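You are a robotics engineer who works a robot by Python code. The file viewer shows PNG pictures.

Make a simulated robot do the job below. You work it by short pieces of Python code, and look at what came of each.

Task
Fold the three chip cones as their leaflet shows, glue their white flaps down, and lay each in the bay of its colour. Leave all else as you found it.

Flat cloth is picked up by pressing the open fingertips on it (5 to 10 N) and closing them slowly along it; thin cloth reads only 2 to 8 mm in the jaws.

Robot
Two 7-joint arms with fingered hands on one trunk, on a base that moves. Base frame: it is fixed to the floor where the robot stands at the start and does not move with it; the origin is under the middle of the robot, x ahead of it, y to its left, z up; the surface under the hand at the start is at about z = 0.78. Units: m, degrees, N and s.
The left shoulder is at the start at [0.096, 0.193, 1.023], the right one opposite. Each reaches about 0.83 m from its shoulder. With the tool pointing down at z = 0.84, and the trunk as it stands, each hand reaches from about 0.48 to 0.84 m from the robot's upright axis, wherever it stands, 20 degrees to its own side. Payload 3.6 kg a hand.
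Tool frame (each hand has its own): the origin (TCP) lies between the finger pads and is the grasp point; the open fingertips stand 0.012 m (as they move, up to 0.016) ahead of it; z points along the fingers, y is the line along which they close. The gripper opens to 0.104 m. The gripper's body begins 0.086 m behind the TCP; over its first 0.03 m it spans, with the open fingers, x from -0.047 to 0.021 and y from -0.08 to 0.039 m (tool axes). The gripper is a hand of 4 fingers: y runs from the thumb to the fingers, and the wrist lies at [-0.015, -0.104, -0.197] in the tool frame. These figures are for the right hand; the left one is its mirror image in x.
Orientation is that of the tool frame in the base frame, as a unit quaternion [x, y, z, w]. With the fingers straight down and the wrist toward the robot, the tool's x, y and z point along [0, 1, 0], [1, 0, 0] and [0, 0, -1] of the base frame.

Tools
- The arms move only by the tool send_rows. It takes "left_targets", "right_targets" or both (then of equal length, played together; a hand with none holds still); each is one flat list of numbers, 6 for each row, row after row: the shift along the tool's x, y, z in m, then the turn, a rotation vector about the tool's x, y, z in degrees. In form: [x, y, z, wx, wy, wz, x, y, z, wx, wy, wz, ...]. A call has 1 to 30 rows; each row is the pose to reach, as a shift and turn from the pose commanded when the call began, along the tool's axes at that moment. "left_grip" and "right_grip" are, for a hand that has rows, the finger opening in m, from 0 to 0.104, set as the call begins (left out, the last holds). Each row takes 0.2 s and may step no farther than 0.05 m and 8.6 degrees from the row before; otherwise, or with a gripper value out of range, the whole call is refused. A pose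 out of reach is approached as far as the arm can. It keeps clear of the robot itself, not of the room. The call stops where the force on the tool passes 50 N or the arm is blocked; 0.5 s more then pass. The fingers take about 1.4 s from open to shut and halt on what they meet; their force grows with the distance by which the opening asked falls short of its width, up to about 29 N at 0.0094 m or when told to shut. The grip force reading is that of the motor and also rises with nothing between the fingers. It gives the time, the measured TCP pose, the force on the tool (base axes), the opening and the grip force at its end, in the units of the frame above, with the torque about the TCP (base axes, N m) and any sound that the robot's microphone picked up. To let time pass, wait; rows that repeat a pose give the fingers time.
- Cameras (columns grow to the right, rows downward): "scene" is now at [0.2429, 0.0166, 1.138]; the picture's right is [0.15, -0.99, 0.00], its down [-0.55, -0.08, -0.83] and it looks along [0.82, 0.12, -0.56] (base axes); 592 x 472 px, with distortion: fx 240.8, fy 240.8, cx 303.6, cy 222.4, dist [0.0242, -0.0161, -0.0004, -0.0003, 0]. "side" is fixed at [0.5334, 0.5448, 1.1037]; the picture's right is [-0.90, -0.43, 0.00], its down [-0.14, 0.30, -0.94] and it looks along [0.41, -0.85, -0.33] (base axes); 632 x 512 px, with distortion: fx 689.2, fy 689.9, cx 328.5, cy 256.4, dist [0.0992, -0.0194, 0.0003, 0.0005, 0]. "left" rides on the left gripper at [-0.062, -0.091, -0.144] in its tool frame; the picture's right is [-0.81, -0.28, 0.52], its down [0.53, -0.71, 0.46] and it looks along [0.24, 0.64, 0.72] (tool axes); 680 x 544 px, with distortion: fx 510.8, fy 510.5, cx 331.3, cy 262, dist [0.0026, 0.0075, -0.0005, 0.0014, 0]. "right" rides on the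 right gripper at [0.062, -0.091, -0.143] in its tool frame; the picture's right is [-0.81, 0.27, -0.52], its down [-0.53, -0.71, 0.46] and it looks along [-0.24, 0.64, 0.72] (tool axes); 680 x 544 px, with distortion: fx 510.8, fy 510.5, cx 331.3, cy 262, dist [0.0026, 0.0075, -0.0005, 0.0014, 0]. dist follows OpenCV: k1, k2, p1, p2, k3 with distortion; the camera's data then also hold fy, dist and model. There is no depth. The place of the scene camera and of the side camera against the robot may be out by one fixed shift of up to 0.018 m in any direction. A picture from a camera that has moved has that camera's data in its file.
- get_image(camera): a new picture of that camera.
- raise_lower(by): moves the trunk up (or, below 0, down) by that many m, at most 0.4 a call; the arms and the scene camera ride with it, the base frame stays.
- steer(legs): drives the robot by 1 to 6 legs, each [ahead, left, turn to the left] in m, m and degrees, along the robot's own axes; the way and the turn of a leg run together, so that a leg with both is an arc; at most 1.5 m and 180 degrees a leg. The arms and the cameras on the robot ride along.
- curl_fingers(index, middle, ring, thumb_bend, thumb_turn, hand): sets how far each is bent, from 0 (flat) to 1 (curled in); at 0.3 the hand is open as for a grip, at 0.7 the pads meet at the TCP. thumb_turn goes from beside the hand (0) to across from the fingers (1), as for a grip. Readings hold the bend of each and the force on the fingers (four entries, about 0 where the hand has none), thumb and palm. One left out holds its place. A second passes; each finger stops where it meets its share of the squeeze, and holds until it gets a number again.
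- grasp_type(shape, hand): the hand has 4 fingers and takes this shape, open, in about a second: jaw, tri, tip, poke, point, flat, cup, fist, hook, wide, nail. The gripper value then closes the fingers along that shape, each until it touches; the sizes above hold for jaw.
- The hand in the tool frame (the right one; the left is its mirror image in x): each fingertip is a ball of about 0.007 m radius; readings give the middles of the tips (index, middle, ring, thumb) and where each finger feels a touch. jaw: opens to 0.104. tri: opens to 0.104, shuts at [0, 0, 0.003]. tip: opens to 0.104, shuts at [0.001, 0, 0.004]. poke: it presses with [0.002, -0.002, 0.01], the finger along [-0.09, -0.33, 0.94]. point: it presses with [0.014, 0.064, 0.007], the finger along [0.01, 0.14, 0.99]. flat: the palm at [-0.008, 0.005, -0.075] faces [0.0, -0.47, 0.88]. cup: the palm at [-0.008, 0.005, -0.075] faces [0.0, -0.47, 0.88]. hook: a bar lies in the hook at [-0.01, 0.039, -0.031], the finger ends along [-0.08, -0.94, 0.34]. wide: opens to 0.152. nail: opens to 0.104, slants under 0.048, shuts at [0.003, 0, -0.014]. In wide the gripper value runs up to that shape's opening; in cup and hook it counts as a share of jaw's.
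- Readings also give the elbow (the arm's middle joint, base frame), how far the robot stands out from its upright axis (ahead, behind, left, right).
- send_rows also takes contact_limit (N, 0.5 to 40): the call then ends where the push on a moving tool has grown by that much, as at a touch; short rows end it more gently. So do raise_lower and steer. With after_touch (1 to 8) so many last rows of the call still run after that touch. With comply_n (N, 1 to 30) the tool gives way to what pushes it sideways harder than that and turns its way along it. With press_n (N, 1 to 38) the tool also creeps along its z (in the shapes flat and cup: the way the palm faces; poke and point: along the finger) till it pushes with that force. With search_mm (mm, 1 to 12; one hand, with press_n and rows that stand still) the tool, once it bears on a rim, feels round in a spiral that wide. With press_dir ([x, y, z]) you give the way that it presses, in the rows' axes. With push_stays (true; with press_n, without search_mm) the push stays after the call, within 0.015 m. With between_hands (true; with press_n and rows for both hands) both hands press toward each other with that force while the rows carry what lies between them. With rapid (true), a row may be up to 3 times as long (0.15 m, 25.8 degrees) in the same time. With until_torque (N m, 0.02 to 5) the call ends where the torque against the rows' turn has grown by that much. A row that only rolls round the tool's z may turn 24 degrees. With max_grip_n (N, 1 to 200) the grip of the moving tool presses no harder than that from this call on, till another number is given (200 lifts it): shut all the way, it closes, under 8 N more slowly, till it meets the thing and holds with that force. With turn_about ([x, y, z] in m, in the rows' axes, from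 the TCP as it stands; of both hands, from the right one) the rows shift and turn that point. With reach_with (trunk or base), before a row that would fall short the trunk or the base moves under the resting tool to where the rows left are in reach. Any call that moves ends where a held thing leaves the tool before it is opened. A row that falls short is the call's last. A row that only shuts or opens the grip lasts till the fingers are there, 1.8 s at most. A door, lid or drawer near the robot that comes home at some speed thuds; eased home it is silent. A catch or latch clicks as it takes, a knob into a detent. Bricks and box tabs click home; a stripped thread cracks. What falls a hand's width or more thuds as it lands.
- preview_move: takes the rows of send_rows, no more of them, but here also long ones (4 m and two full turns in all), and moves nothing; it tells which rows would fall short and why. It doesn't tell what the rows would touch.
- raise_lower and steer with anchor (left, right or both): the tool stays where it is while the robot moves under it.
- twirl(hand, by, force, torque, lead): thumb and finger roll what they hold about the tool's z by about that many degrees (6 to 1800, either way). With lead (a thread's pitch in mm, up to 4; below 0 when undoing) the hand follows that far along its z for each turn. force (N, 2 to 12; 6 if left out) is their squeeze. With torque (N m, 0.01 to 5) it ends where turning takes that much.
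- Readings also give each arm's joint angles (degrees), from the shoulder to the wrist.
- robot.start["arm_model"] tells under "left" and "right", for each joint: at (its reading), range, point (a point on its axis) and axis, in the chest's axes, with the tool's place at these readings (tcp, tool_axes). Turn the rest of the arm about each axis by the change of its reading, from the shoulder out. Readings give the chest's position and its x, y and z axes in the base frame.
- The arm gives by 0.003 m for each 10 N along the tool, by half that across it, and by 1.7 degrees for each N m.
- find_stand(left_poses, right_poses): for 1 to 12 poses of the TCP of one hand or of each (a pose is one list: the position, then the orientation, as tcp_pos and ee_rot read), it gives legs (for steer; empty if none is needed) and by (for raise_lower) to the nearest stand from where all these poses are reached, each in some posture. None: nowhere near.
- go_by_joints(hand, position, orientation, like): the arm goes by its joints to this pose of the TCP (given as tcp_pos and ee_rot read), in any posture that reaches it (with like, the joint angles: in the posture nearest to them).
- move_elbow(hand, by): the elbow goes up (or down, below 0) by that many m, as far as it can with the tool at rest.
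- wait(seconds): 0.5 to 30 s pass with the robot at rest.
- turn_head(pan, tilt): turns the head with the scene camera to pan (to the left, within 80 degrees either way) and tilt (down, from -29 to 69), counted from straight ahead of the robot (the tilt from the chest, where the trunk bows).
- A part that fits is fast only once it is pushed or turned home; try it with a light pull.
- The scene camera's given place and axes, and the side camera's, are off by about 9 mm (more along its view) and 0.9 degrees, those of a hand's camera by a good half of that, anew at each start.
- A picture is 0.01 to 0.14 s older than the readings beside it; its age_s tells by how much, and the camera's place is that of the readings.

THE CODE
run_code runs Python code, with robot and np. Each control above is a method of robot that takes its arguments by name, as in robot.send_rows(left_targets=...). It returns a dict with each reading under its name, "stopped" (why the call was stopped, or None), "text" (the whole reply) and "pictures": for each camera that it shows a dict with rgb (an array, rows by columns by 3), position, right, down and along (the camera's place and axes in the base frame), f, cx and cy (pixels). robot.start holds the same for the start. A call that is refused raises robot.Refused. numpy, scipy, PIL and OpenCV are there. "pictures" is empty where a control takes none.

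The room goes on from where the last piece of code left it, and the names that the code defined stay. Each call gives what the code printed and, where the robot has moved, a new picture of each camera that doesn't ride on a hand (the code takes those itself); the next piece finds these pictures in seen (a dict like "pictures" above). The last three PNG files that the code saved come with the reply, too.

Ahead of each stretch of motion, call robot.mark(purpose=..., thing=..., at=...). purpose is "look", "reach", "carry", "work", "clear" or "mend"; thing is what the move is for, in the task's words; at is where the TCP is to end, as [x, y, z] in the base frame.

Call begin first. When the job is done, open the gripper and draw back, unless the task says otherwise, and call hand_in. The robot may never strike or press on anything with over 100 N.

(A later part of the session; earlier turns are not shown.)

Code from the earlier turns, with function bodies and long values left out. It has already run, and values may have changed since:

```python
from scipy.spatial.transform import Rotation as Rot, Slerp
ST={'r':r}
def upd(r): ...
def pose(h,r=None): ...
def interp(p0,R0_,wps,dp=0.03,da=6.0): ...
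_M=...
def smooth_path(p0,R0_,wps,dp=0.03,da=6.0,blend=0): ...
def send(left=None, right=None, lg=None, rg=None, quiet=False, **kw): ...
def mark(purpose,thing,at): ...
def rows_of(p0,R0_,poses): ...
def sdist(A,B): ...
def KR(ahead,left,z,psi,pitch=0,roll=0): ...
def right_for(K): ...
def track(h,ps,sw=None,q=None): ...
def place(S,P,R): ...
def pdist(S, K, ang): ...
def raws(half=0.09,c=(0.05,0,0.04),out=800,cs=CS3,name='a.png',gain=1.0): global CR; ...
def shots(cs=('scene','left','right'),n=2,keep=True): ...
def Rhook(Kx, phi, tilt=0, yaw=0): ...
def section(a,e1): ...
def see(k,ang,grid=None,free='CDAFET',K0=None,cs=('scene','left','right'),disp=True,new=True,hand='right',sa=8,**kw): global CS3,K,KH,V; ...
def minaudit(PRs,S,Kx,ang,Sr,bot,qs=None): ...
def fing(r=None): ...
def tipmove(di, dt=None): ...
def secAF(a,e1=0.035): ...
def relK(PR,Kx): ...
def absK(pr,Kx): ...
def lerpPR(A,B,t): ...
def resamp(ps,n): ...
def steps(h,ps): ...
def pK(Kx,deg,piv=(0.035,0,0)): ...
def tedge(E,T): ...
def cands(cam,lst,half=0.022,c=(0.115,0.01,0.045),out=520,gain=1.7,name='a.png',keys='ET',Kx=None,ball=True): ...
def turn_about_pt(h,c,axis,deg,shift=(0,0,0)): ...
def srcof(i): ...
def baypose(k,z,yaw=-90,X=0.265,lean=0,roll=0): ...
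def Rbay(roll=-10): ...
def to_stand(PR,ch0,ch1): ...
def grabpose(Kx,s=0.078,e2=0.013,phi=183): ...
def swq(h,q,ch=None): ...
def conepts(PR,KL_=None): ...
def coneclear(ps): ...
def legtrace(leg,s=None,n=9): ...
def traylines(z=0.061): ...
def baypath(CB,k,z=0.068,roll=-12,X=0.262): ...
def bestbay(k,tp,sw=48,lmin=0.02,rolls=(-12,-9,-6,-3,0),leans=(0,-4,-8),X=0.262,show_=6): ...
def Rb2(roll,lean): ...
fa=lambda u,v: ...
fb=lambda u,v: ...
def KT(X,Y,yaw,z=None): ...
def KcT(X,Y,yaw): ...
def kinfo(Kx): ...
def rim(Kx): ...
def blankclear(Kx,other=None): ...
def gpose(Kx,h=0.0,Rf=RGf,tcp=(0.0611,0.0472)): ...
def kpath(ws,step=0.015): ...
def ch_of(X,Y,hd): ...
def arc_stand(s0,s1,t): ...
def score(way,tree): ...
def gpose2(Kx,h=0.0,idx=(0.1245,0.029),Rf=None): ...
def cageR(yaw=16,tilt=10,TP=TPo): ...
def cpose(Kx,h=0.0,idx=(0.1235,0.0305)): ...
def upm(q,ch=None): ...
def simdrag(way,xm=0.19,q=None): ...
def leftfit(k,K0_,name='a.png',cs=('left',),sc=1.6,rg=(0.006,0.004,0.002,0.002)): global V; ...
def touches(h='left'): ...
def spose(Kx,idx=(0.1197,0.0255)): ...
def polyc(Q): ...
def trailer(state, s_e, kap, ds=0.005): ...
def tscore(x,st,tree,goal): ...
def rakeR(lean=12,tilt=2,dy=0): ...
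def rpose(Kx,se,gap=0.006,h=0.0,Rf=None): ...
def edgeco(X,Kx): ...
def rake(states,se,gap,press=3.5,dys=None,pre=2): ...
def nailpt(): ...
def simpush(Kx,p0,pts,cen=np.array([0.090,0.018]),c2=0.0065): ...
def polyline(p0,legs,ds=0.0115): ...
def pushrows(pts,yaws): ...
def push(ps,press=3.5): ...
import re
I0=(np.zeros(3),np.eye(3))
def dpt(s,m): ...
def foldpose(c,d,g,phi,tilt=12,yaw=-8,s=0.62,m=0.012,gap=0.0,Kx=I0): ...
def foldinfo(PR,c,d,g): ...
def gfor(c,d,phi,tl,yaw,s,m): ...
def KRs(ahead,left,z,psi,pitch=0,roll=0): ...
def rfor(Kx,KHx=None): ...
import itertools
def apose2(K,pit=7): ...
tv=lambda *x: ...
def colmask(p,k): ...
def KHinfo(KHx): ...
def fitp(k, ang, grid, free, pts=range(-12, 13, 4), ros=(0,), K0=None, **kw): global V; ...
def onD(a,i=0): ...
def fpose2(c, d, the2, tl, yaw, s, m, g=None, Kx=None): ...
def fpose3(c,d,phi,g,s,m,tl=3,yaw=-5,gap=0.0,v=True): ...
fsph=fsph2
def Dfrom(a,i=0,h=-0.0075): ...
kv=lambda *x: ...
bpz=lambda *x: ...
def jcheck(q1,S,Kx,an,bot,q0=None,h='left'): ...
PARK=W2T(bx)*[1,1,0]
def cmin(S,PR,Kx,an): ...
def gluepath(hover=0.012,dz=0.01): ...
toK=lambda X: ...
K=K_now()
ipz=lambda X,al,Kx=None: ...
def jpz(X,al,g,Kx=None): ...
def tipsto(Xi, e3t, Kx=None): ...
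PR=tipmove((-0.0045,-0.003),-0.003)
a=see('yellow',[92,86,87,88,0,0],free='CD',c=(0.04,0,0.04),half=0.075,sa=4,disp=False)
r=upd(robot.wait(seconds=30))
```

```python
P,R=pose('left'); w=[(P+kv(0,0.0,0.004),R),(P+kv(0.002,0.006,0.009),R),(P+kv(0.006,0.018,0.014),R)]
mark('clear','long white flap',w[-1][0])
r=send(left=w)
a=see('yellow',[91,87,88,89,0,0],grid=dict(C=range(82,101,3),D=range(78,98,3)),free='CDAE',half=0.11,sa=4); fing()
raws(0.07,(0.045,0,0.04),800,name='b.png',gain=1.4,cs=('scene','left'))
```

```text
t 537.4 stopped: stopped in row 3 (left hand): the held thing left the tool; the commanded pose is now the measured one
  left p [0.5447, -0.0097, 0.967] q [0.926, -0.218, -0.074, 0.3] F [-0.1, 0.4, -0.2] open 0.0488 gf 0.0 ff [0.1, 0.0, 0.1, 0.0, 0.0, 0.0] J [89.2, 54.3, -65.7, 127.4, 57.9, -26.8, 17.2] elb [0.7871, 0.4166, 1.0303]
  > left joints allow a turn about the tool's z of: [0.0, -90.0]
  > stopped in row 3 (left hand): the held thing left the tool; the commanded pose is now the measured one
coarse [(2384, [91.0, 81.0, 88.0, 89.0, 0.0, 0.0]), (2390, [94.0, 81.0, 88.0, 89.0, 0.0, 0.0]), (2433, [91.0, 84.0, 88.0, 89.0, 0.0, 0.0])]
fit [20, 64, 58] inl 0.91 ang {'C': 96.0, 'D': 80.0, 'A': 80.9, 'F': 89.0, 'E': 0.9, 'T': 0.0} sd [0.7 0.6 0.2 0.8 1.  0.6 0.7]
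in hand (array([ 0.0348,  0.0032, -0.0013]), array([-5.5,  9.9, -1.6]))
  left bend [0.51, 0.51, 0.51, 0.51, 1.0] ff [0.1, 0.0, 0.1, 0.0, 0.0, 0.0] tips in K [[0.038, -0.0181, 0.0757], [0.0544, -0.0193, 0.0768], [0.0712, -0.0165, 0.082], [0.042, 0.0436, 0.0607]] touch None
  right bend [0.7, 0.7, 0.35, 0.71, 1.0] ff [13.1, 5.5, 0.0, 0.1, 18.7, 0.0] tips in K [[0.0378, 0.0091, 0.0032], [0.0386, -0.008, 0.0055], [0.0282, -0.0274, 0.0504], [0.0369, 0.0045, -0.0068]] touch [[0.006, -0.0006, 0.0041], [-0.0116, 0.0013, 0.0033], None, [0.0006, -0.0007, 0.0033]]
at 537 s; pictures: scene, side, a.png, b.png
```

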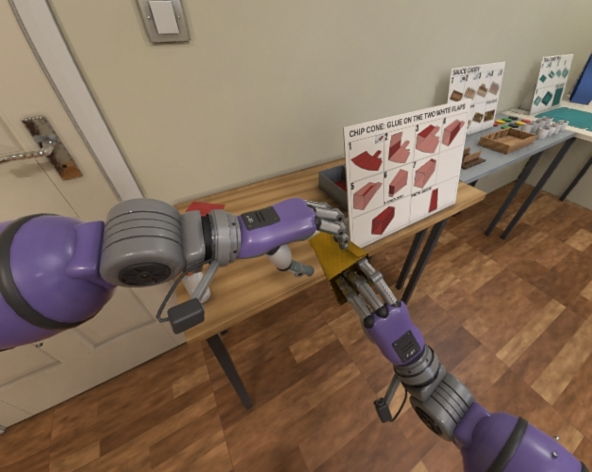

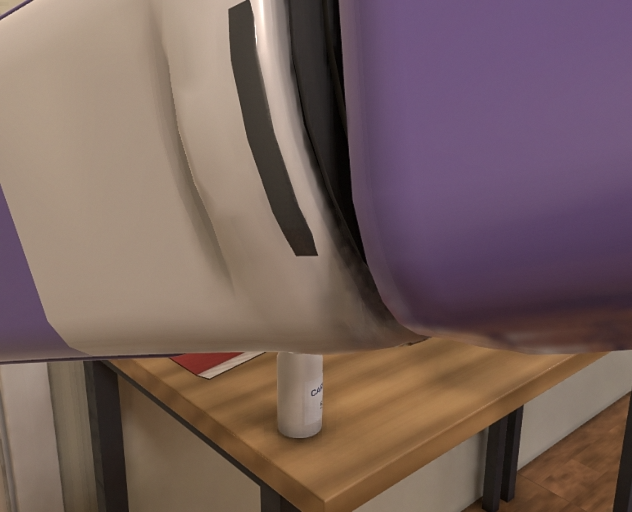

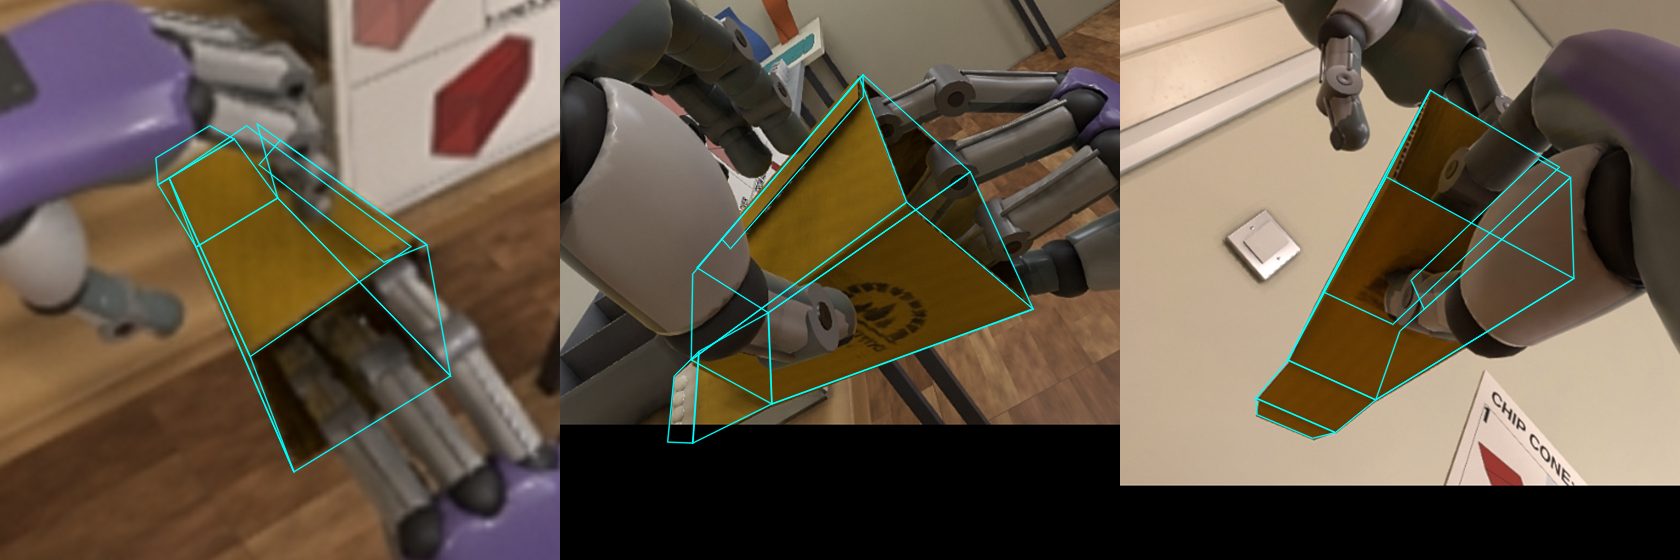

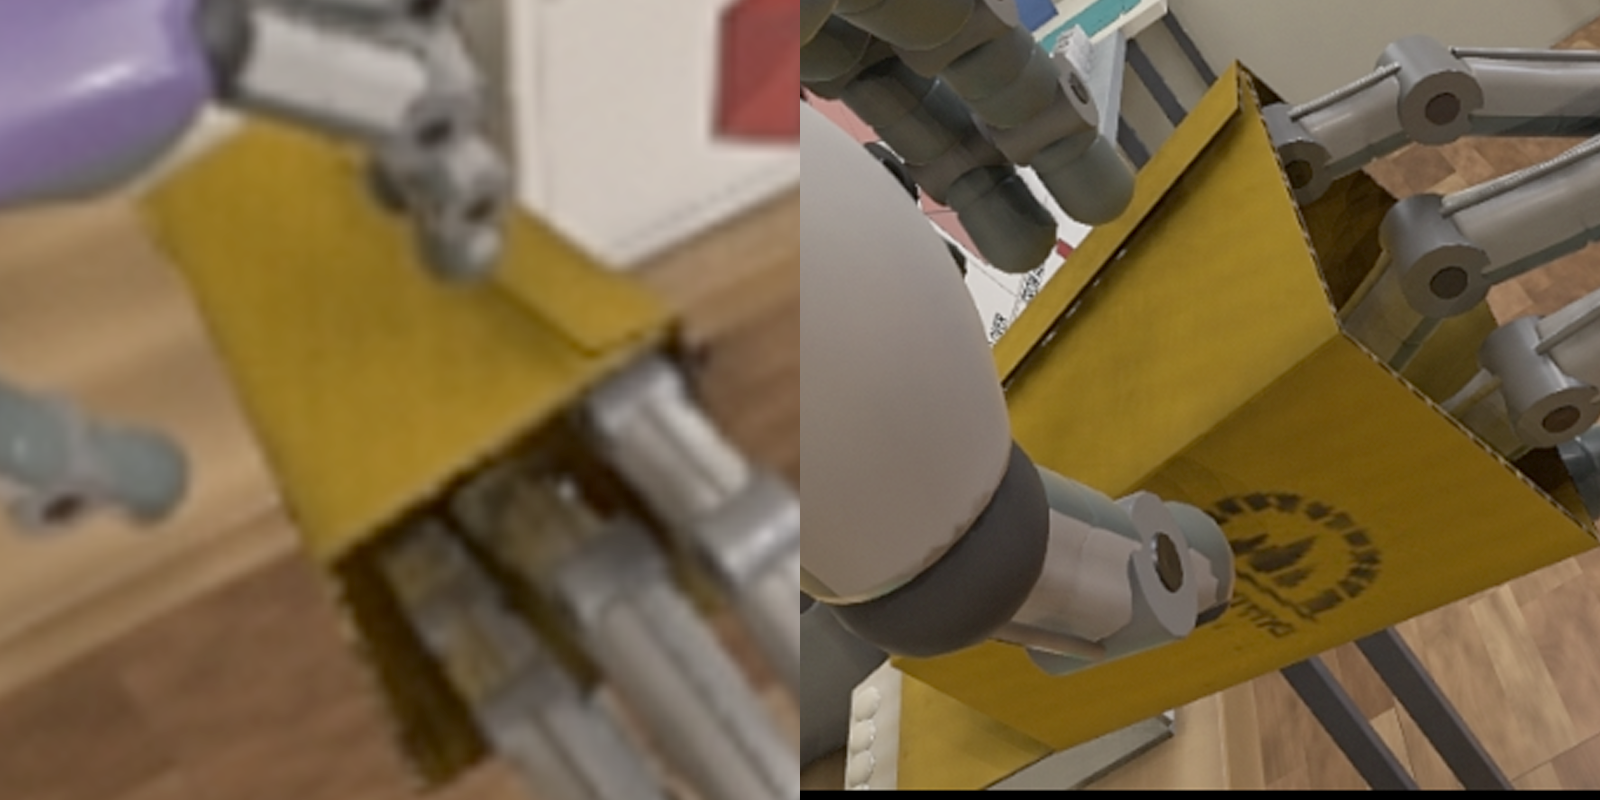

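```python
AT=a.copy(); AT[3]=97; AT[4]=0
GE=0.056; TPE=np.array([[-0.006,0.0345,0.004],[0.011,0.0352,0.004],[0.0275,0.036,0.0],[0.0,-0.036,0.0025]]); SE,tgE=fsph('left',TPE)
def pivpose(Xi,gap=0.0,phi=182,tp=None,Kx=I0,hth=-0.0092):
    # index tip at Xi, thumb tip under B; the hand's roll follows from the fingers' span
    tp=TPE if tp is None else tp; ts=np.arange(-5,100,0.25); f=[(Rhook(I0,phi,t,0)@(tp[3]-tp[0]))[2]+Xi[2]-(hth-gap) for t in ts]
    ok=[i for i in range(len(ts)) if (Rhook(I0,phi,ts[i],0)@(tp[3]-tp[0]))[0]<=0.001]; i=min(ok,key=lambda i:abs(f[i])); R_=Rhook(I0,phi,ts[i],0)
    return absK((np.array(Xi)-R_@tp[0],R_),Kx),ts[i]
def tpt(E,T,l=0.012,e2=-0.003):
    e=np.radians(E); t=np.radians(E+T); return np.array([0.1142+0.0449*np.cos(e)+l*np.cos(t)+0.0085*np.sin(t),e2,0.0449*np.sin(e)+l*np.sin(t)-0.0085*np.cos(t)])
SRk=place(fsph('right')[0],*relK(pose('right'),K))
ES=[(0,0,.010),(15,0,.010),(30,0,.010),(45,0,.010),(60,0,.011),(73,0,.0115),(84,0,.012),(85,20,.012),(85,40,.012),(85,55,.012)]; EP=[]
for E,T_,l in ES:
    PR,t=pivpose(tpt(E,T_,l),0.001); EP.append(PR); Sp=place(SE,*PR); an=AT.copy(); an[4:]=E,T_; dm=np.min(list(pdist(Sp,I0,an).values()),0)
    print(E,T_,'tilt',t,'idx',Sp[9,:3].round(4),'thumb',Sp[38,:3].round(4),'link %.0f mid %.0f shaft %.0f palm %.0f right %.0f'%tuple(1000*np.array([dm[:9].min(),dm[tgE==1].min(),dm[30:38].min(),dm[tgE==4].min(),sdist(Sp,SRk)])))
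L0=relK(pose('left'),K); E0=(EP[0][0]+np.array([0,0.0,-0.007]),EP[0][1]); E1=(EP[0][0]+np.array([0,0.045,-0.009]),EP[0][1])
Wm=(np.array([0.095,0.062,0.055]),Rhook(I0,215,45,0))
rel=resamp([L0]+smooth_path(*L0,[Wm,E1,E0],0.01,3,3),17); print([cmin(SE,x,I0,AT)[2] for x in rel])
res=[]
for ah,lf,z,psi,pit,rol in itertools.product((0.42,0.45),(-0.08,),(0.92,0.96),(15,30,45),(-30,-15,0),(0,15,30)):
    Kn=KR(ah,lf,z,psi,pit,rol); Ks=[lerpPR(K,Kn,min(1,(i+1)/12)) for i in range(17)]
    tr=track('right',[right_for(k) for k in Ks[1:12:2]]); tl=track('left',[absK(x,k) for x,k in zip(rel,Ks)][::2]+[absK(x,Kn) for x in EP[::2]])
    mg=lambda h,t:min(np.minimum(q-_M[h]['rg'][:,0],_M[h]['rg'][:,1]-q).min() for q,e in t)
    res.append((round(min(mg('left',tl),mg('right',tr))),(ah,lf,z,psi,pit,rol),round(mg('right',tr)),tl[8][0].round().tolist(),tl[-1][0].round().tolist(),round(np.degrees(Rot.from_matrix(K[1].T@Kn[1]).magnitude()))))
res.sort(key=lambda x:-x[0])
for x in res[:8]: print(x)
```

```text
0 0 tilt 93.5 idx [ 0.1691 -0.003  -0.0085] thumb [ 0.0985  0.001  -0.0102] link -1 mid 17 shaft -1 palm 54 right 43
15 0 tilt 81.5 idx [ 0.1694 -0.003   0.006 ] thumb [ 0.1007  0.001  -0.0103] link -1 mid 17 shaft -1 palm 54 right 45
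30 0 tilt 69.5 idx [ 0.166  -0.003   0.0201] thumb [ 0.1021  0.001  -0.0102] link -0 mid 17 shaft 0 palm 54 right 47
45 0 tilt 57.5 idx [ 0.159  -0.003   0.0328] thumb [ 0.1029  0.001  -0.0101] link -0 mid 17 shaft 1 palm 53 right 48
60 0 tilt 44.5 idx [ 0.1495 -0.003   0.0442] thumb [ 0.1044  0.001  -0.0103] link 0 mid 17 shaft 1 palm 53 right 50
73 0 tilt 34.0 idx [ 0.1388 -0.003   0.0515] thumb [ 0.1044  0.001  -0.0103] link 0 mid 16 shaft 1 palm 53 right 50
84 0 tilt 26.0 idx [ 0.1286 -0.003   0.0557] thumb [ 0.1031  0.001  -0.0102] link 1 mid 16 shaft 1 palm 52 right 49
85 20 tilt 18.25 idx [ 0.1232 -0.003   0.0585] thumb [ 0.1069  0.001  -0.0102] link 2 mid 15 shaft 2 palm 52 right 53
85 40 tilt 14.75 idx [ 0.1182 -0.003   0.0594] thumb [ 0.1061  0.001  -0.0102] link 3 mid 12 shaft 2 palm 52 right 52
85 55 tilt 16.75 idx [ 0.1144 -0.003   0.059 ] thumb [ 0.0998  0.001  -0.0102] link 4 mid 8 shaft 2 palm 52 right 46
[0.01, 0.013, 0.016, 0.017, 0.016, 0.017, 0.02, 0.022, 0.019, 0.019, 0.018, 0.014, 0.013, 0.012, 0.016, 0.008, 0.006]
(21, (0.45, -0.08, 0.92, 15, 0, 30), 34, [86.0, 38.0, -71.0, 110.0, 22.0, -43.0, 122.0], [83.0, 36.0, -67.0, 93.0, -16.0, 17.0, 90.0], 53)
(21, (0.45, -0.08, 0.96, 15, 0, 30), 33, [97.0, 40.0, -77.0, 113.0, 26.0, -45.0, 127.0], [89.0, 38.0, -69.0, 96.0, -17.0, 14.0, 96.0], 53)
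(20, (0.42, -0.08, 0.92, 15, 0, 30), 36, [81.0, 40.0, -68.0, 117.0, 19.0, -47.0, 122.0], [80.0, 39.0, -66.0, 100.0, -19.0, 13.0, 91.0], 53)
(20, (0.42, -0.08, 0.96, 15, 0, 30), 31, [92.0, 42.0, -74.0, 119.0, 23.0, -50.0, 128.0], [87.0, 42.0, -69.0, 104.0, -18.0, 9.0, 97.0], 53)
(20, (0.45, -0.08, 0.92, 15, -15, 30), 33, [71.0, 33.0, -53.0, 115.0, 11.0, -46.0, 105.0], [86.0, 39.0, -68.0, 98.0, -11.0, 14.0, 73.0], 54)
(19, (0.45, -0.08, 0.92, 15, -30, 15), 20, [91.0, 42.0, -84.0, 111.0, 138.0, 34.0, -14.0], [102.0, 40.0, -94.0, 94.0, 44.0, 41.0, 14.0], 48)
(19, (0.45, -0.08, 0.96, 15, -15, 30), 34, [81.0, 36.0, -58.0, 117.0, 14.0, -50.0, 111.0], [93.0, 40.0, -71.0, 102.0, -10.0, 11.0, 78.0], 54)
(19, (0.45, -0.08, 0.96, 30, -15, 0), 45, [61.0, 35.0, -54.0, 116.0, 142.0, 34.0, -21.0], [73.0, 39.0, -64.0, 99.0, 43.0, 38.0, 13.0], 29)
at 537 s; pictures: none, as the robot has not moved
```

```python
PHE=179; EP=[pivpose(tpt(E,T_,l),0.001,PHE)[0] for E,T_,l in ES]
E0=(EP[0][0]+np.array([0,0.0,-0.008]),EP[0][1]); E1=(EP[0][0]+np.array([0,0.045,-0.011]),EP[0][1])
rel=resamp([L0]+smooth_path(*L0,[Wm,E1,E0],0.01,3,3),18); KE=KR(0.45,-0.08,0.96,30,-15,0); Ks=[lerpPR(K,KE,min(1,(i+1)/12)) for i in range(18)]
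Ls=[absK(x,k) for x,k in zip(rel,Ks)]; Rs=[right_for(k) for k in Ks]; sw=[absK(x,KE) for x in EP]
tl=track('left',Ls+sw); print([q.round().astype(int).tolist() for q,e in tl[::4]],steps('left',Ls),steps('right',Rs),min(cmin(SE,x,I0,AT)[2] for x in rel),minaudit(Ls+sw,SE,None,None,None,PARK,[q for q,e in tl]))
t=robot.preview_move(left_targets=rows_of(*pose('left'),Ls+sw),right_targets=rows_of(*pose('right'),Rs+Rs[-1:]*len(sw)))['text']; print(t[:300])
if t.startswith('every') and steps('left',Ls)[1]<8.5:
    mark('reach','end of the yellow chip cone',Ls[-1][0])
    r=send(left=Ls,right=Rs,lg=GE); print(r['left_fingertips'])
    a=see('yellow',AT,free='CDAE',half=0.11,c=(0.09,0,0.02),sa=3); fing()
```

```text
[[89, 56, -66, 126, 63, -21, 15], [77, 57, -57, 120, 114, -11, -24], [59, 50, -39, 118, 130, -10, -31], [64, 51, -55, 123, 136, 22, -23], [58, 37, -54, 119, 138, 37, -18], [58, 32, -51, 111, 108, 28, -13], [70, 37, -63, 99, 53, 38, 11]] (np.float64(0.023), np.float64(7.6)) (np.float64(0.006), np.float64(2.4)) 0.006 {'table': 0.072, 'wall': 0.427, 'leaf': 0.158, 'tray': 0.262, 'bottle': 0.05}
every row is in reach
left fingertips at the last pose, as now bent (base frame): [[0.553, -0.076, 1.045], [0.568, -0.083, 1.045], [0.585, -0.087, 1.044], [0.556, -0.078, 0.981]]
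right fingertips at the last pose, as now bent (base frame): [[0.504, -0.038, 0.973], [0.498, -0.053, 0.975], [0.469, -0.
t 541.5 stopped: None
  left p [0.5903, -0.0914, 0.9757] q [0.634, 0.314, -0.558, 0.434] F [0.6, -0.4, 0.2] open 0.0553 gf 0.1 ff [0.0, 0.1, 0.1, 0.0, 0.1, 0.0] J [61.1, 33.9, -55.2, 115.9, 139.2, 38.3, -20.5] elb [0.7037, 0.3953, 0.8999]
  right p [0.4998, -0.0438, 0.9672] q [0.443, 0.307, 0.471, 0.698] F [0.4, -0.3, -1.0] open 0.0 gf 18.6 ff [13.1, 5.7, 0.1, 0.1, 18.8, 0.0] J [41.2, 27.2, -41.4, 93.3, 28.1, 68.4, -3.4] elb [0.1035, 0.0945, 0.8469]
  > left joints allow a turn about the tool's z of: [250.0, -20.0]
  > right joints allow a turn about the tool's z of: [160.0, -300.0]
[[-0.0061, 0.0346, 0.0035], [0.0114, 0.0354, 0.0038], [0.0281, 0.0346, 0.0001], [-0.0001, -0.0358, 0.0023]]
fit [60, 57, 37] inl 0.93 ang {'C': 95.9, 'D': 80.1, 'A': 78.5, 'F': 97.0, 'E': 2.9, 'T': 0.0} sd [0.6 0.4 0.4 0.8 1.2 0.8 0.6]
in hand (array([ 0.0342,  0.0021, -0.0015]), array([-5.2, 10.6, -1.3]))
  left bend [0.49, 0.48, 0.49, 0.48, 1.0] ff [0.0, 0.1, 0.1, 0.0, 0.1, 0.0] tips in K [[0.1703, -0.0028, -0.0136], [0.1703, -0.0031, -0.0311], [0.1687, 0.0006, -0.0478], [0.0997, -0.0027, -0.0164]] touch None
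  right bend [0.7, 0.7, 0.35, 0.71, 1.0] ff [13.1, 5.7, 0.1, 0.1, 18.8, 0.0] tips in K [[0.0372, 0.008, 0.003], [0.0379, -0.009, 0.0054], [0.0268, -0.0277, 0.0512], [0.0365, 0.0034, -0.0069]] touch [[0.0062, -0.0001, 0.0036], [-0.0121, 0.0007, 0.0029], None, [0.001, -0.0012, 0.0031]]
at 542 s; pictures: scene, side, a.png
```

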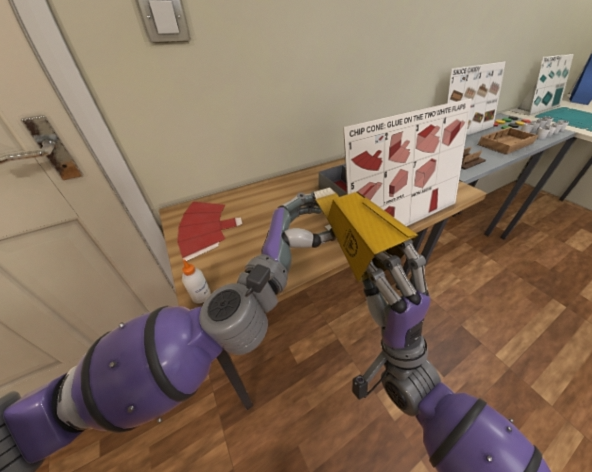

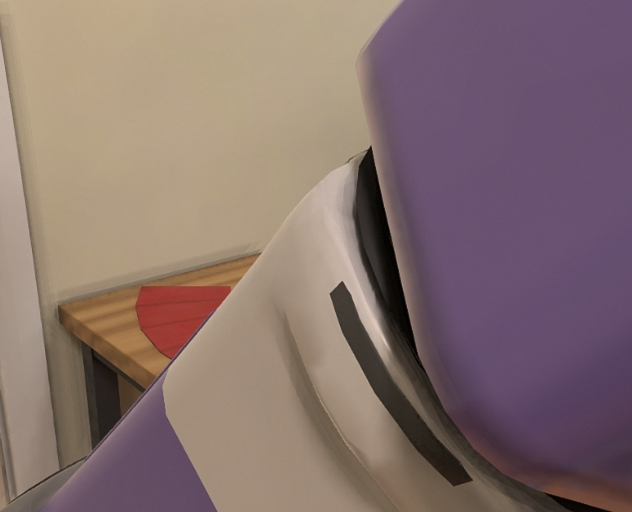

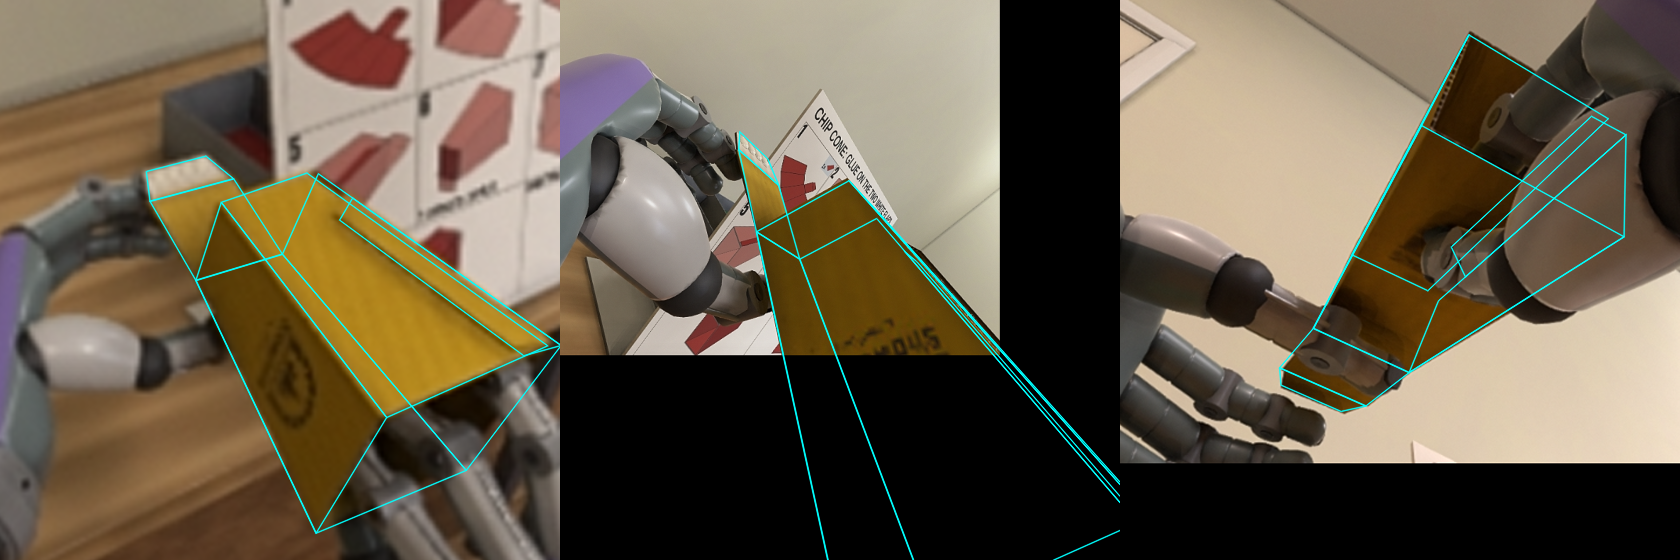

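```python
TPE=np.array(ST['r']['left_fingertips']); Kf=K
w=[pivpose(tpt(E,T_,l),0.0012,PHE,Kx=pK(Kf,dp))[0] for E,T_,l,dp in ((2,0,.0095,0),(15,0,.0095,-0.3),(30,0,.010,-0.5),(45,0,.010,-0.6),(60,0,.011,-0.6),(73,0,.0115,-0.6),(83,0,.012,-0.6))]
ps=interp(*pose('left'),w,0.008,6.5); print(len(ps))
mark('work','end panel of the yellow chip cone',ps[-1][0])
r=send(left=ps)
a=see('yellow',[96,80,80,97,82,0],grid=dict(E=range(70,90,4)),half=0.08,c=(0.10,0,0.025),free='CDAE',sa=3); fing()
raws(0.05,(0.12,0,0.035),700,cs=('scene','left'),name='b.png',gain=1.3)
```

```text
13
t 545.1 stopped: None
  left p [0.5665, -0.0795, 1.0118] q [0.695, -0.09, -0.231, 0.675] F [-0.8, 0.0, -0.9] open 0.0558 gf 0.1 ff [0.1, 0.1, 0.0, 0.1, 0.0, 0.0] J [70.8, 37.0, -64.0, 99.6, 54.6, 39.1, 10.0] elb [0.7249, 0.3761, 0.9306]
  > left joints allow a turn about the tool's z of: [180.0, -80.0]
coarse [(2069, [96.0, 80.0, 80.0, 97.0, 86.0, 0.0]), (2116, [96.0, 80.0, 80.0, 97.0, 82.0, 0.0]), (2198, [96.0, 80.0, 80.0, 97.0, 78.0, 0.0])]
fit [47, 36, 32] inl 0.95 ang {'C': 95.4, 'D': 77.1, 'A': 79.5, 'F': 97.0, 'E': 77.8, 'T': 0.0} sd [0.6 0.4 0.4 0.7 1.1 1.1 0.7]
in hand (array([ 0.035 ,  0.002 , -0.0009]), array([-5.9,  6.6, -1.2]))
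  left bend [0.49, 0.48, 0.49, 0.48, 1.0] ff [0.1, 0.1, 0.0, 0.1, 0.0, 0.0] tips in K [[0.1328, -0.0011, 0.0507], [0.1484, -0.0012, 0.0427], [0.1624, 0.0027, 0.0336], [0.103, -0.002, -0.0133]] touch None
  right bend [0.7, 0.7, 0.35, 0.71, 1.0] ff [13.2, 5.7, 0.0, 0.0, 18.8, 0.1] tips in K [[0.0382, 0.008, 0.0033], [0.0393, -0.009, 0.0057], [0.0316, -0.0278, 0.0522], [0.0368, 0.0033, -0.0065]] touch [[0.0059, -0.0005, 0.004], [-0.0115, 0.0008, 0.0027], None, [0.0007, -0.0014, 0.0026]]
at 545 s; pictures: scene, side, a.png, b.png
```

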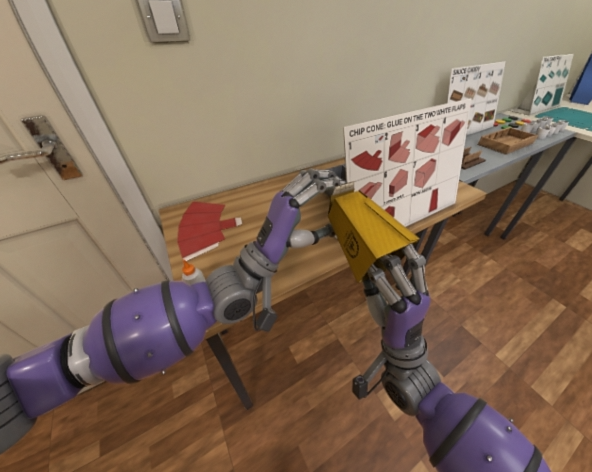

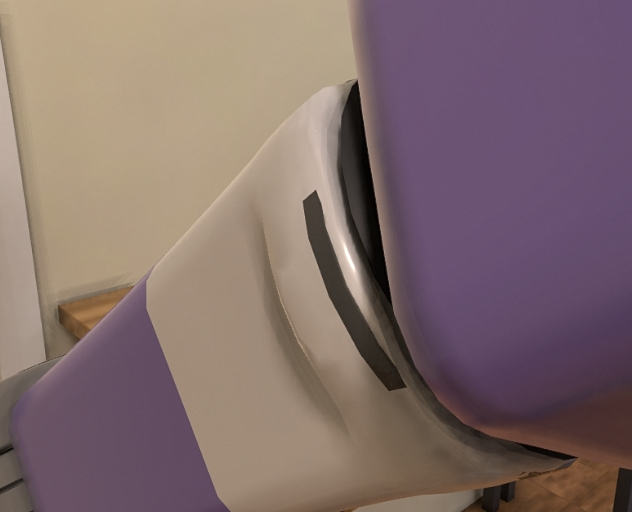

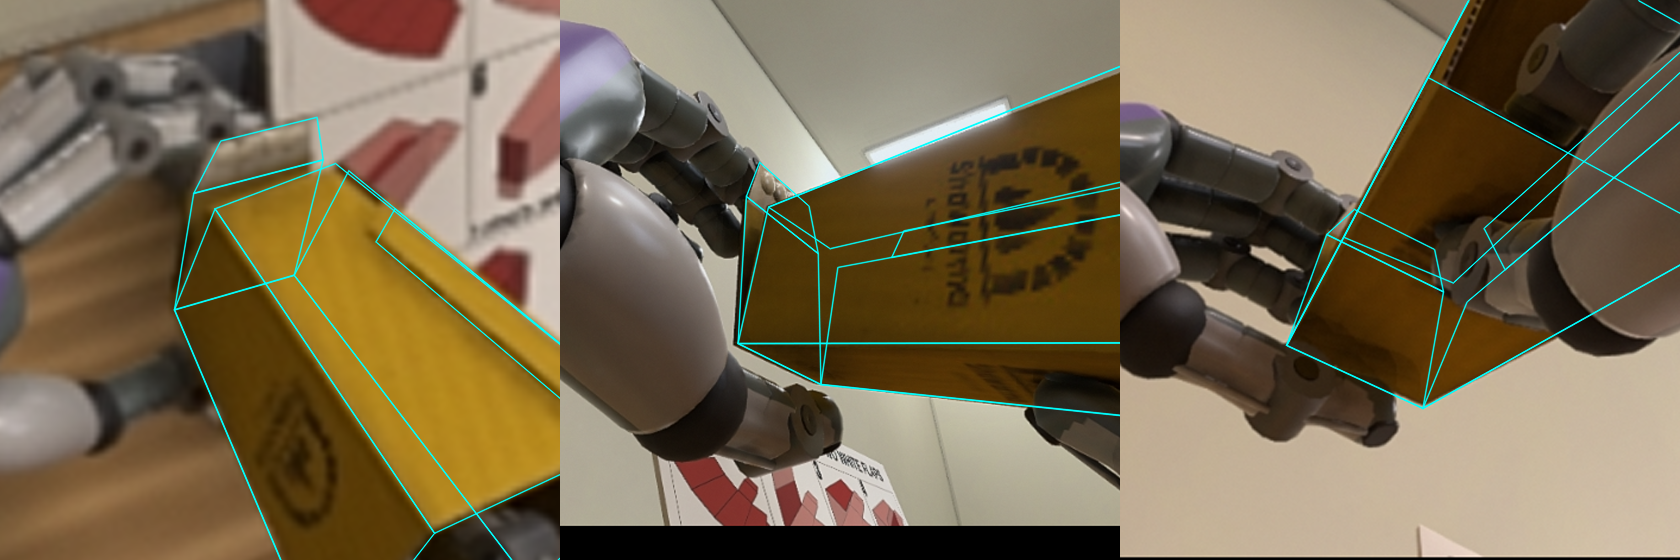

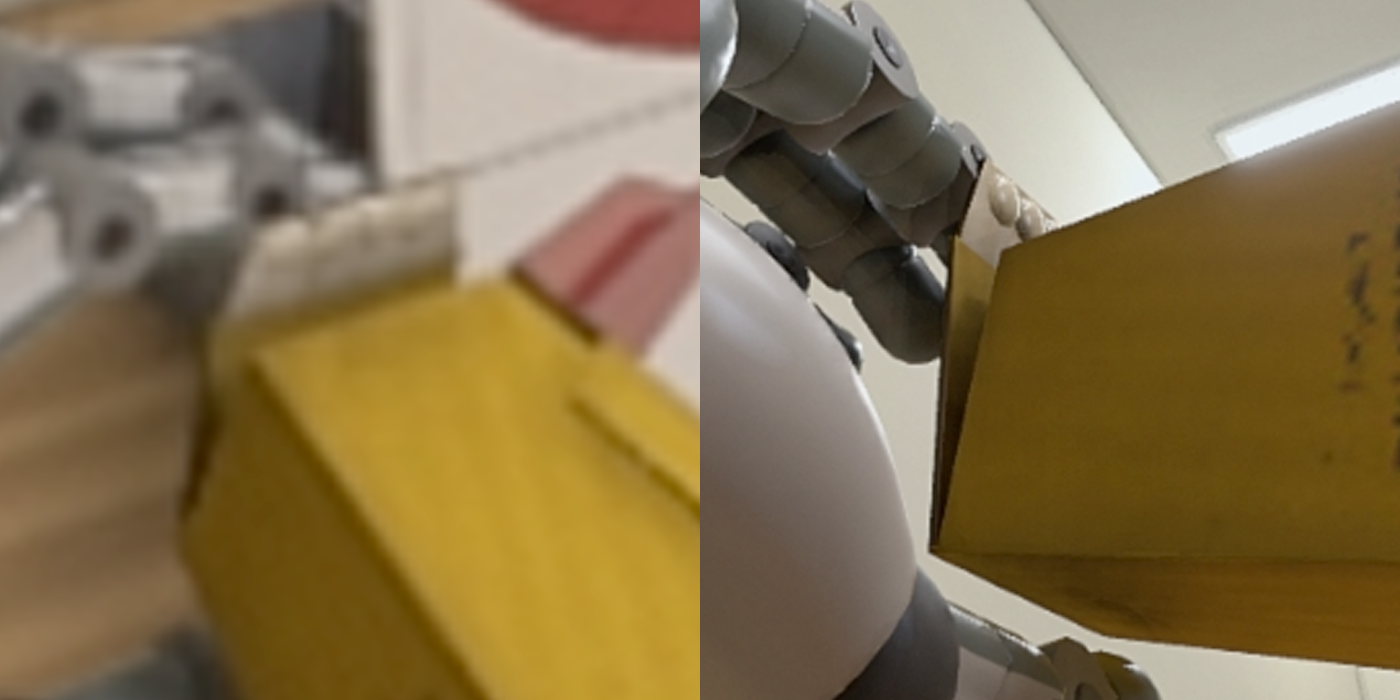

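```python
import inspect
i=293
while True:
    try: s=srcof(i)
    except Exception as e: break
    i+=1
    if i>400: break
print('last',i)
LAST=i
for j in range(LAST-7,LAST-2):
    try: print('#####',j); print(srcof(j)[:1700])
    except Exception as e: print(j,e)
```

```text
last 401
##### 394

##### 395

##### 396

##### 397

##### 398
at 545 s; pictures: none, as the robot has not moved
```

```python
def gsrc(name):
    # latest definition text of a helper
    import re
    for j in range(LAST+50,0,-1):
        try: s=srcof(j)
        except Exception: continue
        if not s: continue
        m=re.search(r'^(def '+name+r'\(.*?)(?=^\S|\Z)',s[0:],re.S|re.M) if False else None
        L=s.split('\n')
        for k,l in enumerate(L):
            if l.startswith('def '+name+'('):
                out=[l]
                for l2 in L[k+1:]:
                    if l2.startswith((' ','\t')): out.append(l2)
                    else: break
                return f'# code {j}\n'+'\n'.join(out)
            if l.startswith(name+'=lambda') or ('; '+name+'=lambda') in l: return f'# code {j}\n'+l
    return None
for n in ('pivpose','tpt','see','send','raws','tipsto','tipmove','jpz','fing','grabpose','cmin'):
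    print(gsrc(n))
```

```text
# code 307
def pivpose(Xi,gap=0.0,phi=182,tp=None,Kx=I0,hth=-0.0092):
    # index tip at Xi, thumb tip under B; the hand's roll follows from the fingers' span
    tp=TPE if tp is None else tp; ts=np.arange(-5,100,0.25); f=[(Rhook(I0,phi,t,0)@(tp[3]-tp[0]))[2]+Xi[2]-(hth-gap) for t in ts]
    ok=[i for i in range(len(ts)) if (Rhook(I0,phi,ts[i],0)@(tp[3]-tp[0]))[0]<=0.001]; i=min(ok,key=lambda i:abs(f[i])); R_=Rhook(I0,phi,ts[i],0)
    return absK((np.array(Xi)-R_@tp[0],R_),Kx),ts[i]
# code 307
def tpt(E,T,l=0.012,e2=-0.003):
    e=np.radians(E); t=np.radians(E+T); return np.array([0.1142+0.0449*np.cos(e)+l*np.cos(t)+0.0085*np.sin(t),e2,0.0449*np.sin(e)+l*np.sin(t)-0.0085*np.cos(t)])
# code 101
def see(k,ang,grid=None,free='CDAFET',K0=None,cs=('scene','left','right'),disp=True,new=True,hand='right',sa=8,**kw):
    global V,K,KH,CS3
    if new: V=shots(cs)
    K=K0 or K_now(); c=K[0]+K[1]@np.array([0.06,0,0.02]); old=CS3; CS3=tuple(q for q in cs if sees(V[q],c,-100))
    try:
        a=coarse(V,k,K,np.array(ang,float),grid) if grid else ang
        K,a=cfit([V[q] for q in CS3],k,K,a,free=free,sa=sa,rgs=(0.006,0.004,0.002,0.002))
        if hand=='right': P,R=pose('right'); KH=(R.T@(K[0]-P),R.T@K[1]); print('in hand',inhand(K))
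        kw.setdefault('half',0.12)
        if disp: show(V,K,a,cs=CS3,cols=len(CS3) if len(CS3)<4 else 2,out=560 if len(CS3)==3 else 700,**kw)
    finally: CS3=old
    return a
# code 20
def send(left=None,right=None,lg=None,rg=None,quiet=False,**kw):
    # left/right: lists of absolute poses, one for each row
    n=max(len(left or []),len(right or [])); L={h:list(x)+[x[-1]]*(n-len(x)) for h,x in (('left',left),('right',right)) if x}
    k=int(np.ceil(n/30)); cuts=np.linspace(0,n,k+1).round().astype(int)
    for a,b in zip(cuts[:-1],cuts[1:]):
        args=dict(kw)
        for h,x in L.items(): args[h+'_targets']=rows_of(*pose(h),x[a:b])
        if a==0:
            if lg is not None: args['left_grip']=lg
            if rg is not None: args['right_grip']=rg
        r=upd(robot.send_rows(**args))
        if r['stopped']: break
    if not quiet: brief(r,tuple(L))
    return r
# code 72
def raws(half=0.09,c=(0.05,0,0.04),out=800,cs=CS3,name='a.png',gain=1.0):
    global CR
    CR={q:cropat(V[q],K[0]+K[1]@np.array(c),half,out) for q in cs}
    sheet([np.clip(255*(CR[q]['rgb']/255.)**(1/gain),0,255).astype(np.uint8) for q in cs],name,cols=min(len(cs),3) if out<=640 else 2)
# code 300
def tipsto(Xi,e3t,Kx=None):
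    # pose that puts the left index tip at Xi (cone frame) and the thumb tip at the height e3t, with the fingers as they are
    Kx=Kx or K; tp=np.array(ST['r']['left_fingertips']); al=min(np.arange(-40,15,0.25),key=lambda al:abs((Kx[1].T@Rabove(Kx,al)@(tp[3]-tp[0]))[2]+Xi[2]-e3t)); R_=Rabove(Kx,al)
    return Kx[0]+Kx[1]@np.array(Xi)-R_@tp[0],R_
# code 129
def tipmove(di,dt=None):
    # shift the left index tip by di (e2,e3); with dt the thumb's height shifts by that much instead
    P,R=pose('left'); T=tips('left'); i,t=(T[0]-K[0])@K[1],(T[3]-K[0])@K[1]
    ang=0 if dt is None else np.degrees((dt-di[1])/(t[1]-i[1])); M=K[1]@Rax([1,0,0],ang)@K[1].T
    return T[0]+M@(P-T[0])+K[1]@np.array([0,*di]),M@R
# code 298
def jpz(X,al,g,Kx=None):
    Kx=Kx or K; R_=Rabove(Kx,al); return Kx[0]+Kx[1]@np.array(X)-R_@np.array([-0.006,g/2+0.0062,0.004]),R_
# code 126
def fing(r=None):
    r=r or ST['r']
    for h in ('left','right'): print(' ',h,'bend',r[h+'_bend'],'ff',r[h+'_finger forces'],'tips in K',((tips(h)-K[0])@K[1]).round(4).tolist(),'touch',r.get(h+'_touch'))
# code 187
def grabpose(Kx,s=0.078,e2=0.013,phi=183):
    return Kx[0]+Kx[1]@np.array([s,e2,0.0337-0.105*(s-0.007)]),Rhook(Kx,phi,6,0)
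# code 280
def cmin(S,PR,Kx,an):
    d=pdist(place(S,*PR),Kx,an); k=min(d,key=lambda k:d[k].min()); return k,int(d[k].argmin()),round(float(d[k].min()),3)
at 545 s; pictures: none, as the robot has not moved
```

```python
print(a)
V=shots(('scene','left','right','side'))
raws(half=0.075,c=(0.1,0,0.035),gain=1.5,name='a.png',cs=('scene','left','right','side'),out=700)
fing()
```

```text
[95.4398 77.1386 79.5487 97.     77.795   0.    ]
  left bend [0.49, 0.48, 0.49, 0.48, 1.0] ff [0.1, 0.1, 0.0, 0.1, 0.0, 0.0] tips in K [[0.1328, -0.0011, 0.0507], [0.1484, -0.0012, 0.0427], [0.1624, 0.0027, 0.0336], [0.103, -0.002, -0.0133]] touch None
  right bend [0.7, 0.7, 0.35, 0.71, 1.0] ff [13.2, 5.7, 0.0, 0.0, 18.8, 0.1] tips in K [[0.0382, 0.008, 0.0033], [0.0393, -0.009, 0.0057], [0.0316, -0.0278, 0.0522], [0.0368, 0.0033, -0.0065]] touch [[0.0059, -0.0005, 0.004], [-0.0115, 0.0008, 0.0027], None, [0.0007, -0.0014, 0.0026]]
at 545 s; pictures: a.png
```

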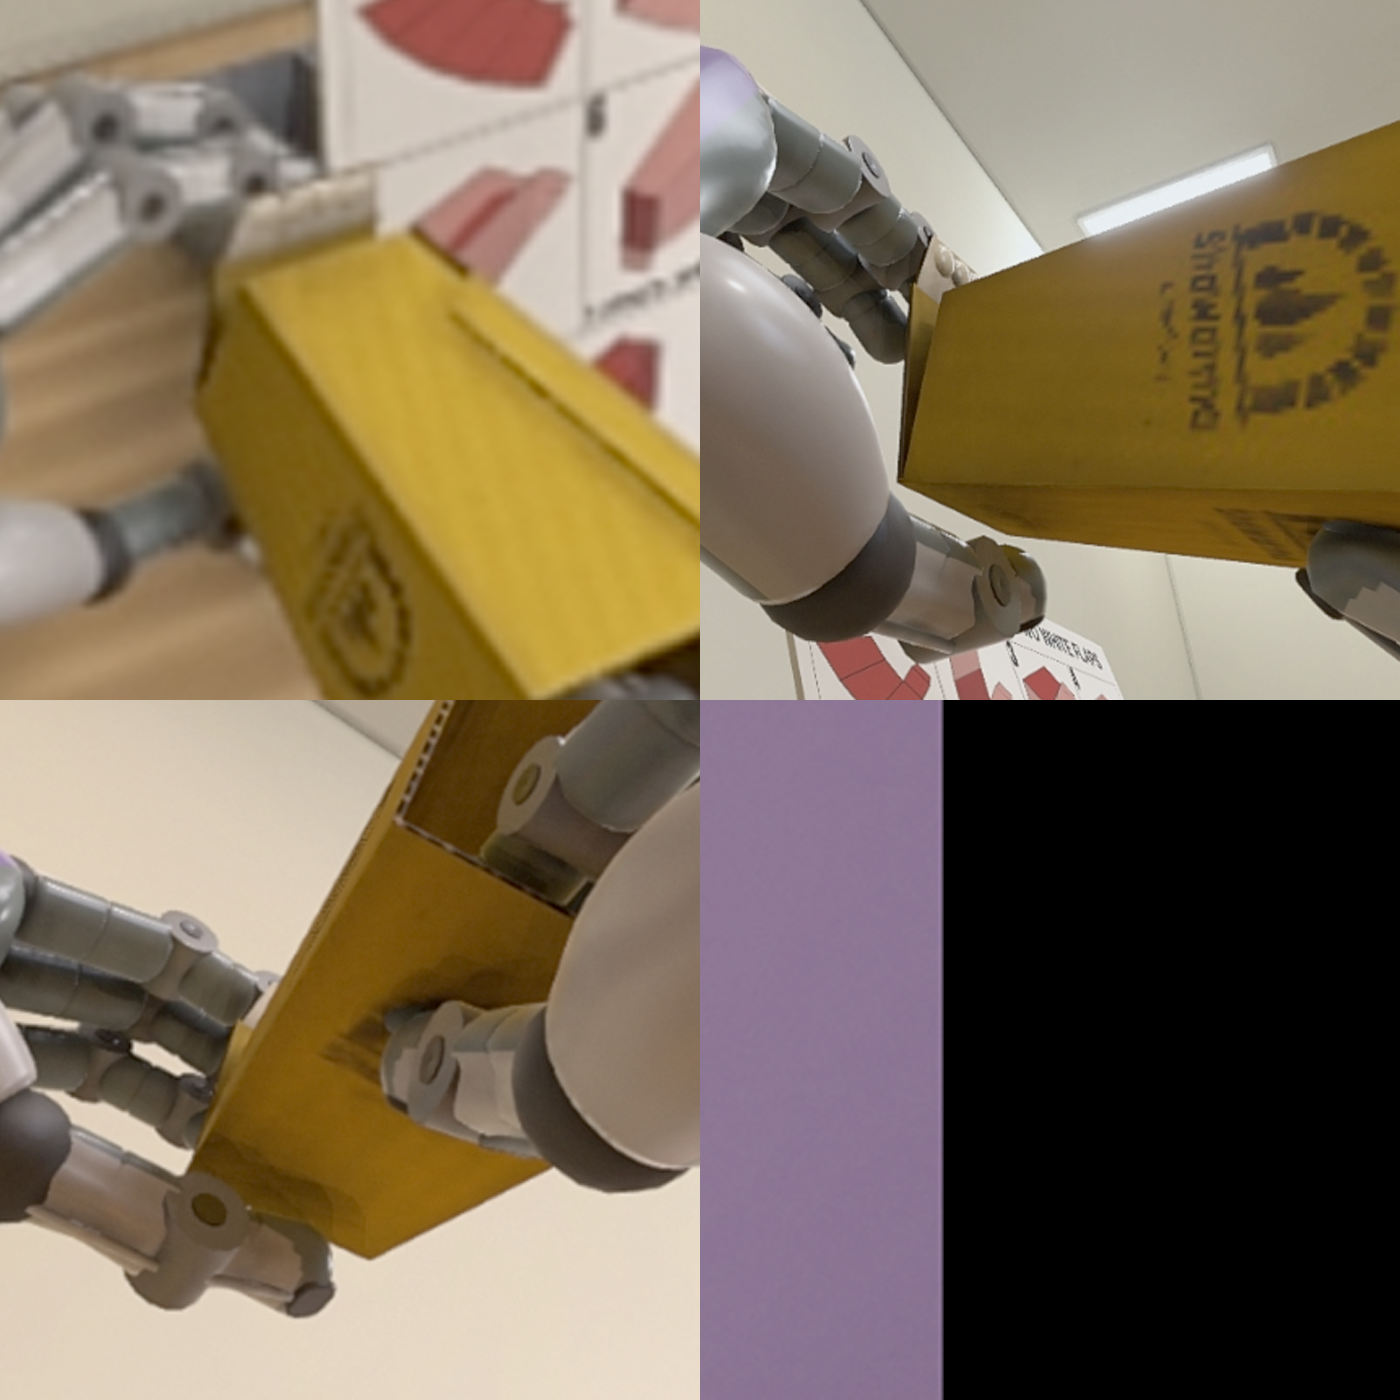

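```python
TPE=np.array(ST['r']['left_fingertips']); Kf=K
w=[pivpose(tpt(E,T_,l),0.001,PHE,Kx=Kf) for E,T_,l in ((83,0,.012),(85,20,.012),(85,40,.012))]
print([x[1] for x in w]); w=[x[0] for x in w]
SE,tgE=fsph('left',TPE)
for x in w: print(toK(place(SE,*x)[[9,38],:3]))
ps=interp(*pose('left'),w,0.005,5); print(len(ps),track('left',ps)[-1])
mark('work','white end tab of the yellow chip cone',ps[-1][0])
r=send(left=ps)
a=see('yellow',[96,78,80,97,84,40],grid=dict(E=range(74,90,4)),half=0.08,c=(0.10,0,0.025),free='CDAE',sa=3,disp=False); fing()
raws(0.05,(0.115,0,0.035),700,cs=('scene','left'),name='b.png',gain=1.3)
```

```text
[np.float64(26.5), np.float64(18.25), np.float64(14.75)]
[[ 0.1296 -0.003   0.0554]
 [ 0.1035 -0.003  -0.0102]]
[[ 0.1232 -0.003   0.0585]
 [ 0.1069 -0.003  -0.0102]]
[[ 0.1182 -0.003   0.0594]
 [ 0.1061 -0.003  -0.0102]]
4 (array([ 77.0847,  38.3246, -68.8399,  96.3356,  43.7017,  43.1205,  10.9582]), np.float64(1.2765526474077566e-06))
t 546.4 stopped: None
  left p [0.5614, -0.0764, 1.017] q [0.679, -0.188, -0.146, 0.694] F [1.9, -0.2, 0.7] open 0.0568 gf 0.0 ff [1.5, 0.1, 0.0, 0.0, 0.0, 0.0] J [77.0, 38.3, -68.5, 96.0, 43.1, 43.1, 11.6] elb [0.7387, 0.3661, 0.9522]
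  > left joints allow a turn about the tool's z of: [170.0, -100.0]
coarse [(1308, [96.0, 78.0, 80.0, 97.0, 86.0, 40.0]), (1413, [96.0, 78.0, 80.0, 97.0, 82.0, 40.0]), (1512, [96.0, 78.0, 80.0, 97.0, 78.0, 40.0])]
fit [44, 36, 32] inl 0.93 ang {'C': 96.2, 'D': 77.1, 'A': 79.9, 'F': 97.0, 'E': 84.3, 'T': 40.0} sd [0.6 0.5 0.4 0.7 1.  1.  1.2]
in hand (array([0.0342, 0.003 , 0.0001]), array([-6.2,  4.3, -2. ]))
  left bend [0.48, 0.48, 0.49, 0.48, 1.0] ff [1.5, 0.1, 0.0, 0.0, 0.0, 0.0] tips in K [[0.1221, -0.0013, 0.0584], [0.138, -0.0007, 0.0526], [0.1537, 0.0032, 0.0469], [0.1062, 0.0002, -0.0121]] touch [[-0.0102, 0.0335, 0.0041], None, None, None]
  right bend [0.7, 0.7, 0.35, 0.71, 1.0] ff [13.3, 6.2, 0.8, 0.0, 18.6, 0.0] tips in K [[0.0376, 0.0089, 0.0043], [0.0388, -0.0081, 0.0064], [0.0332, -0.0269, 0.0527], [0.0359, 0.0043, -0.0055]] touch [[0.0057, 0.0004, 0.0047], [-0.0126, 0.0005, 0.0034], [-0.0292, 0.0649, -0.0138], [0.0008, -0.0013, 0.0029]]
at 546 s; pictures: scene, side, b.png
```

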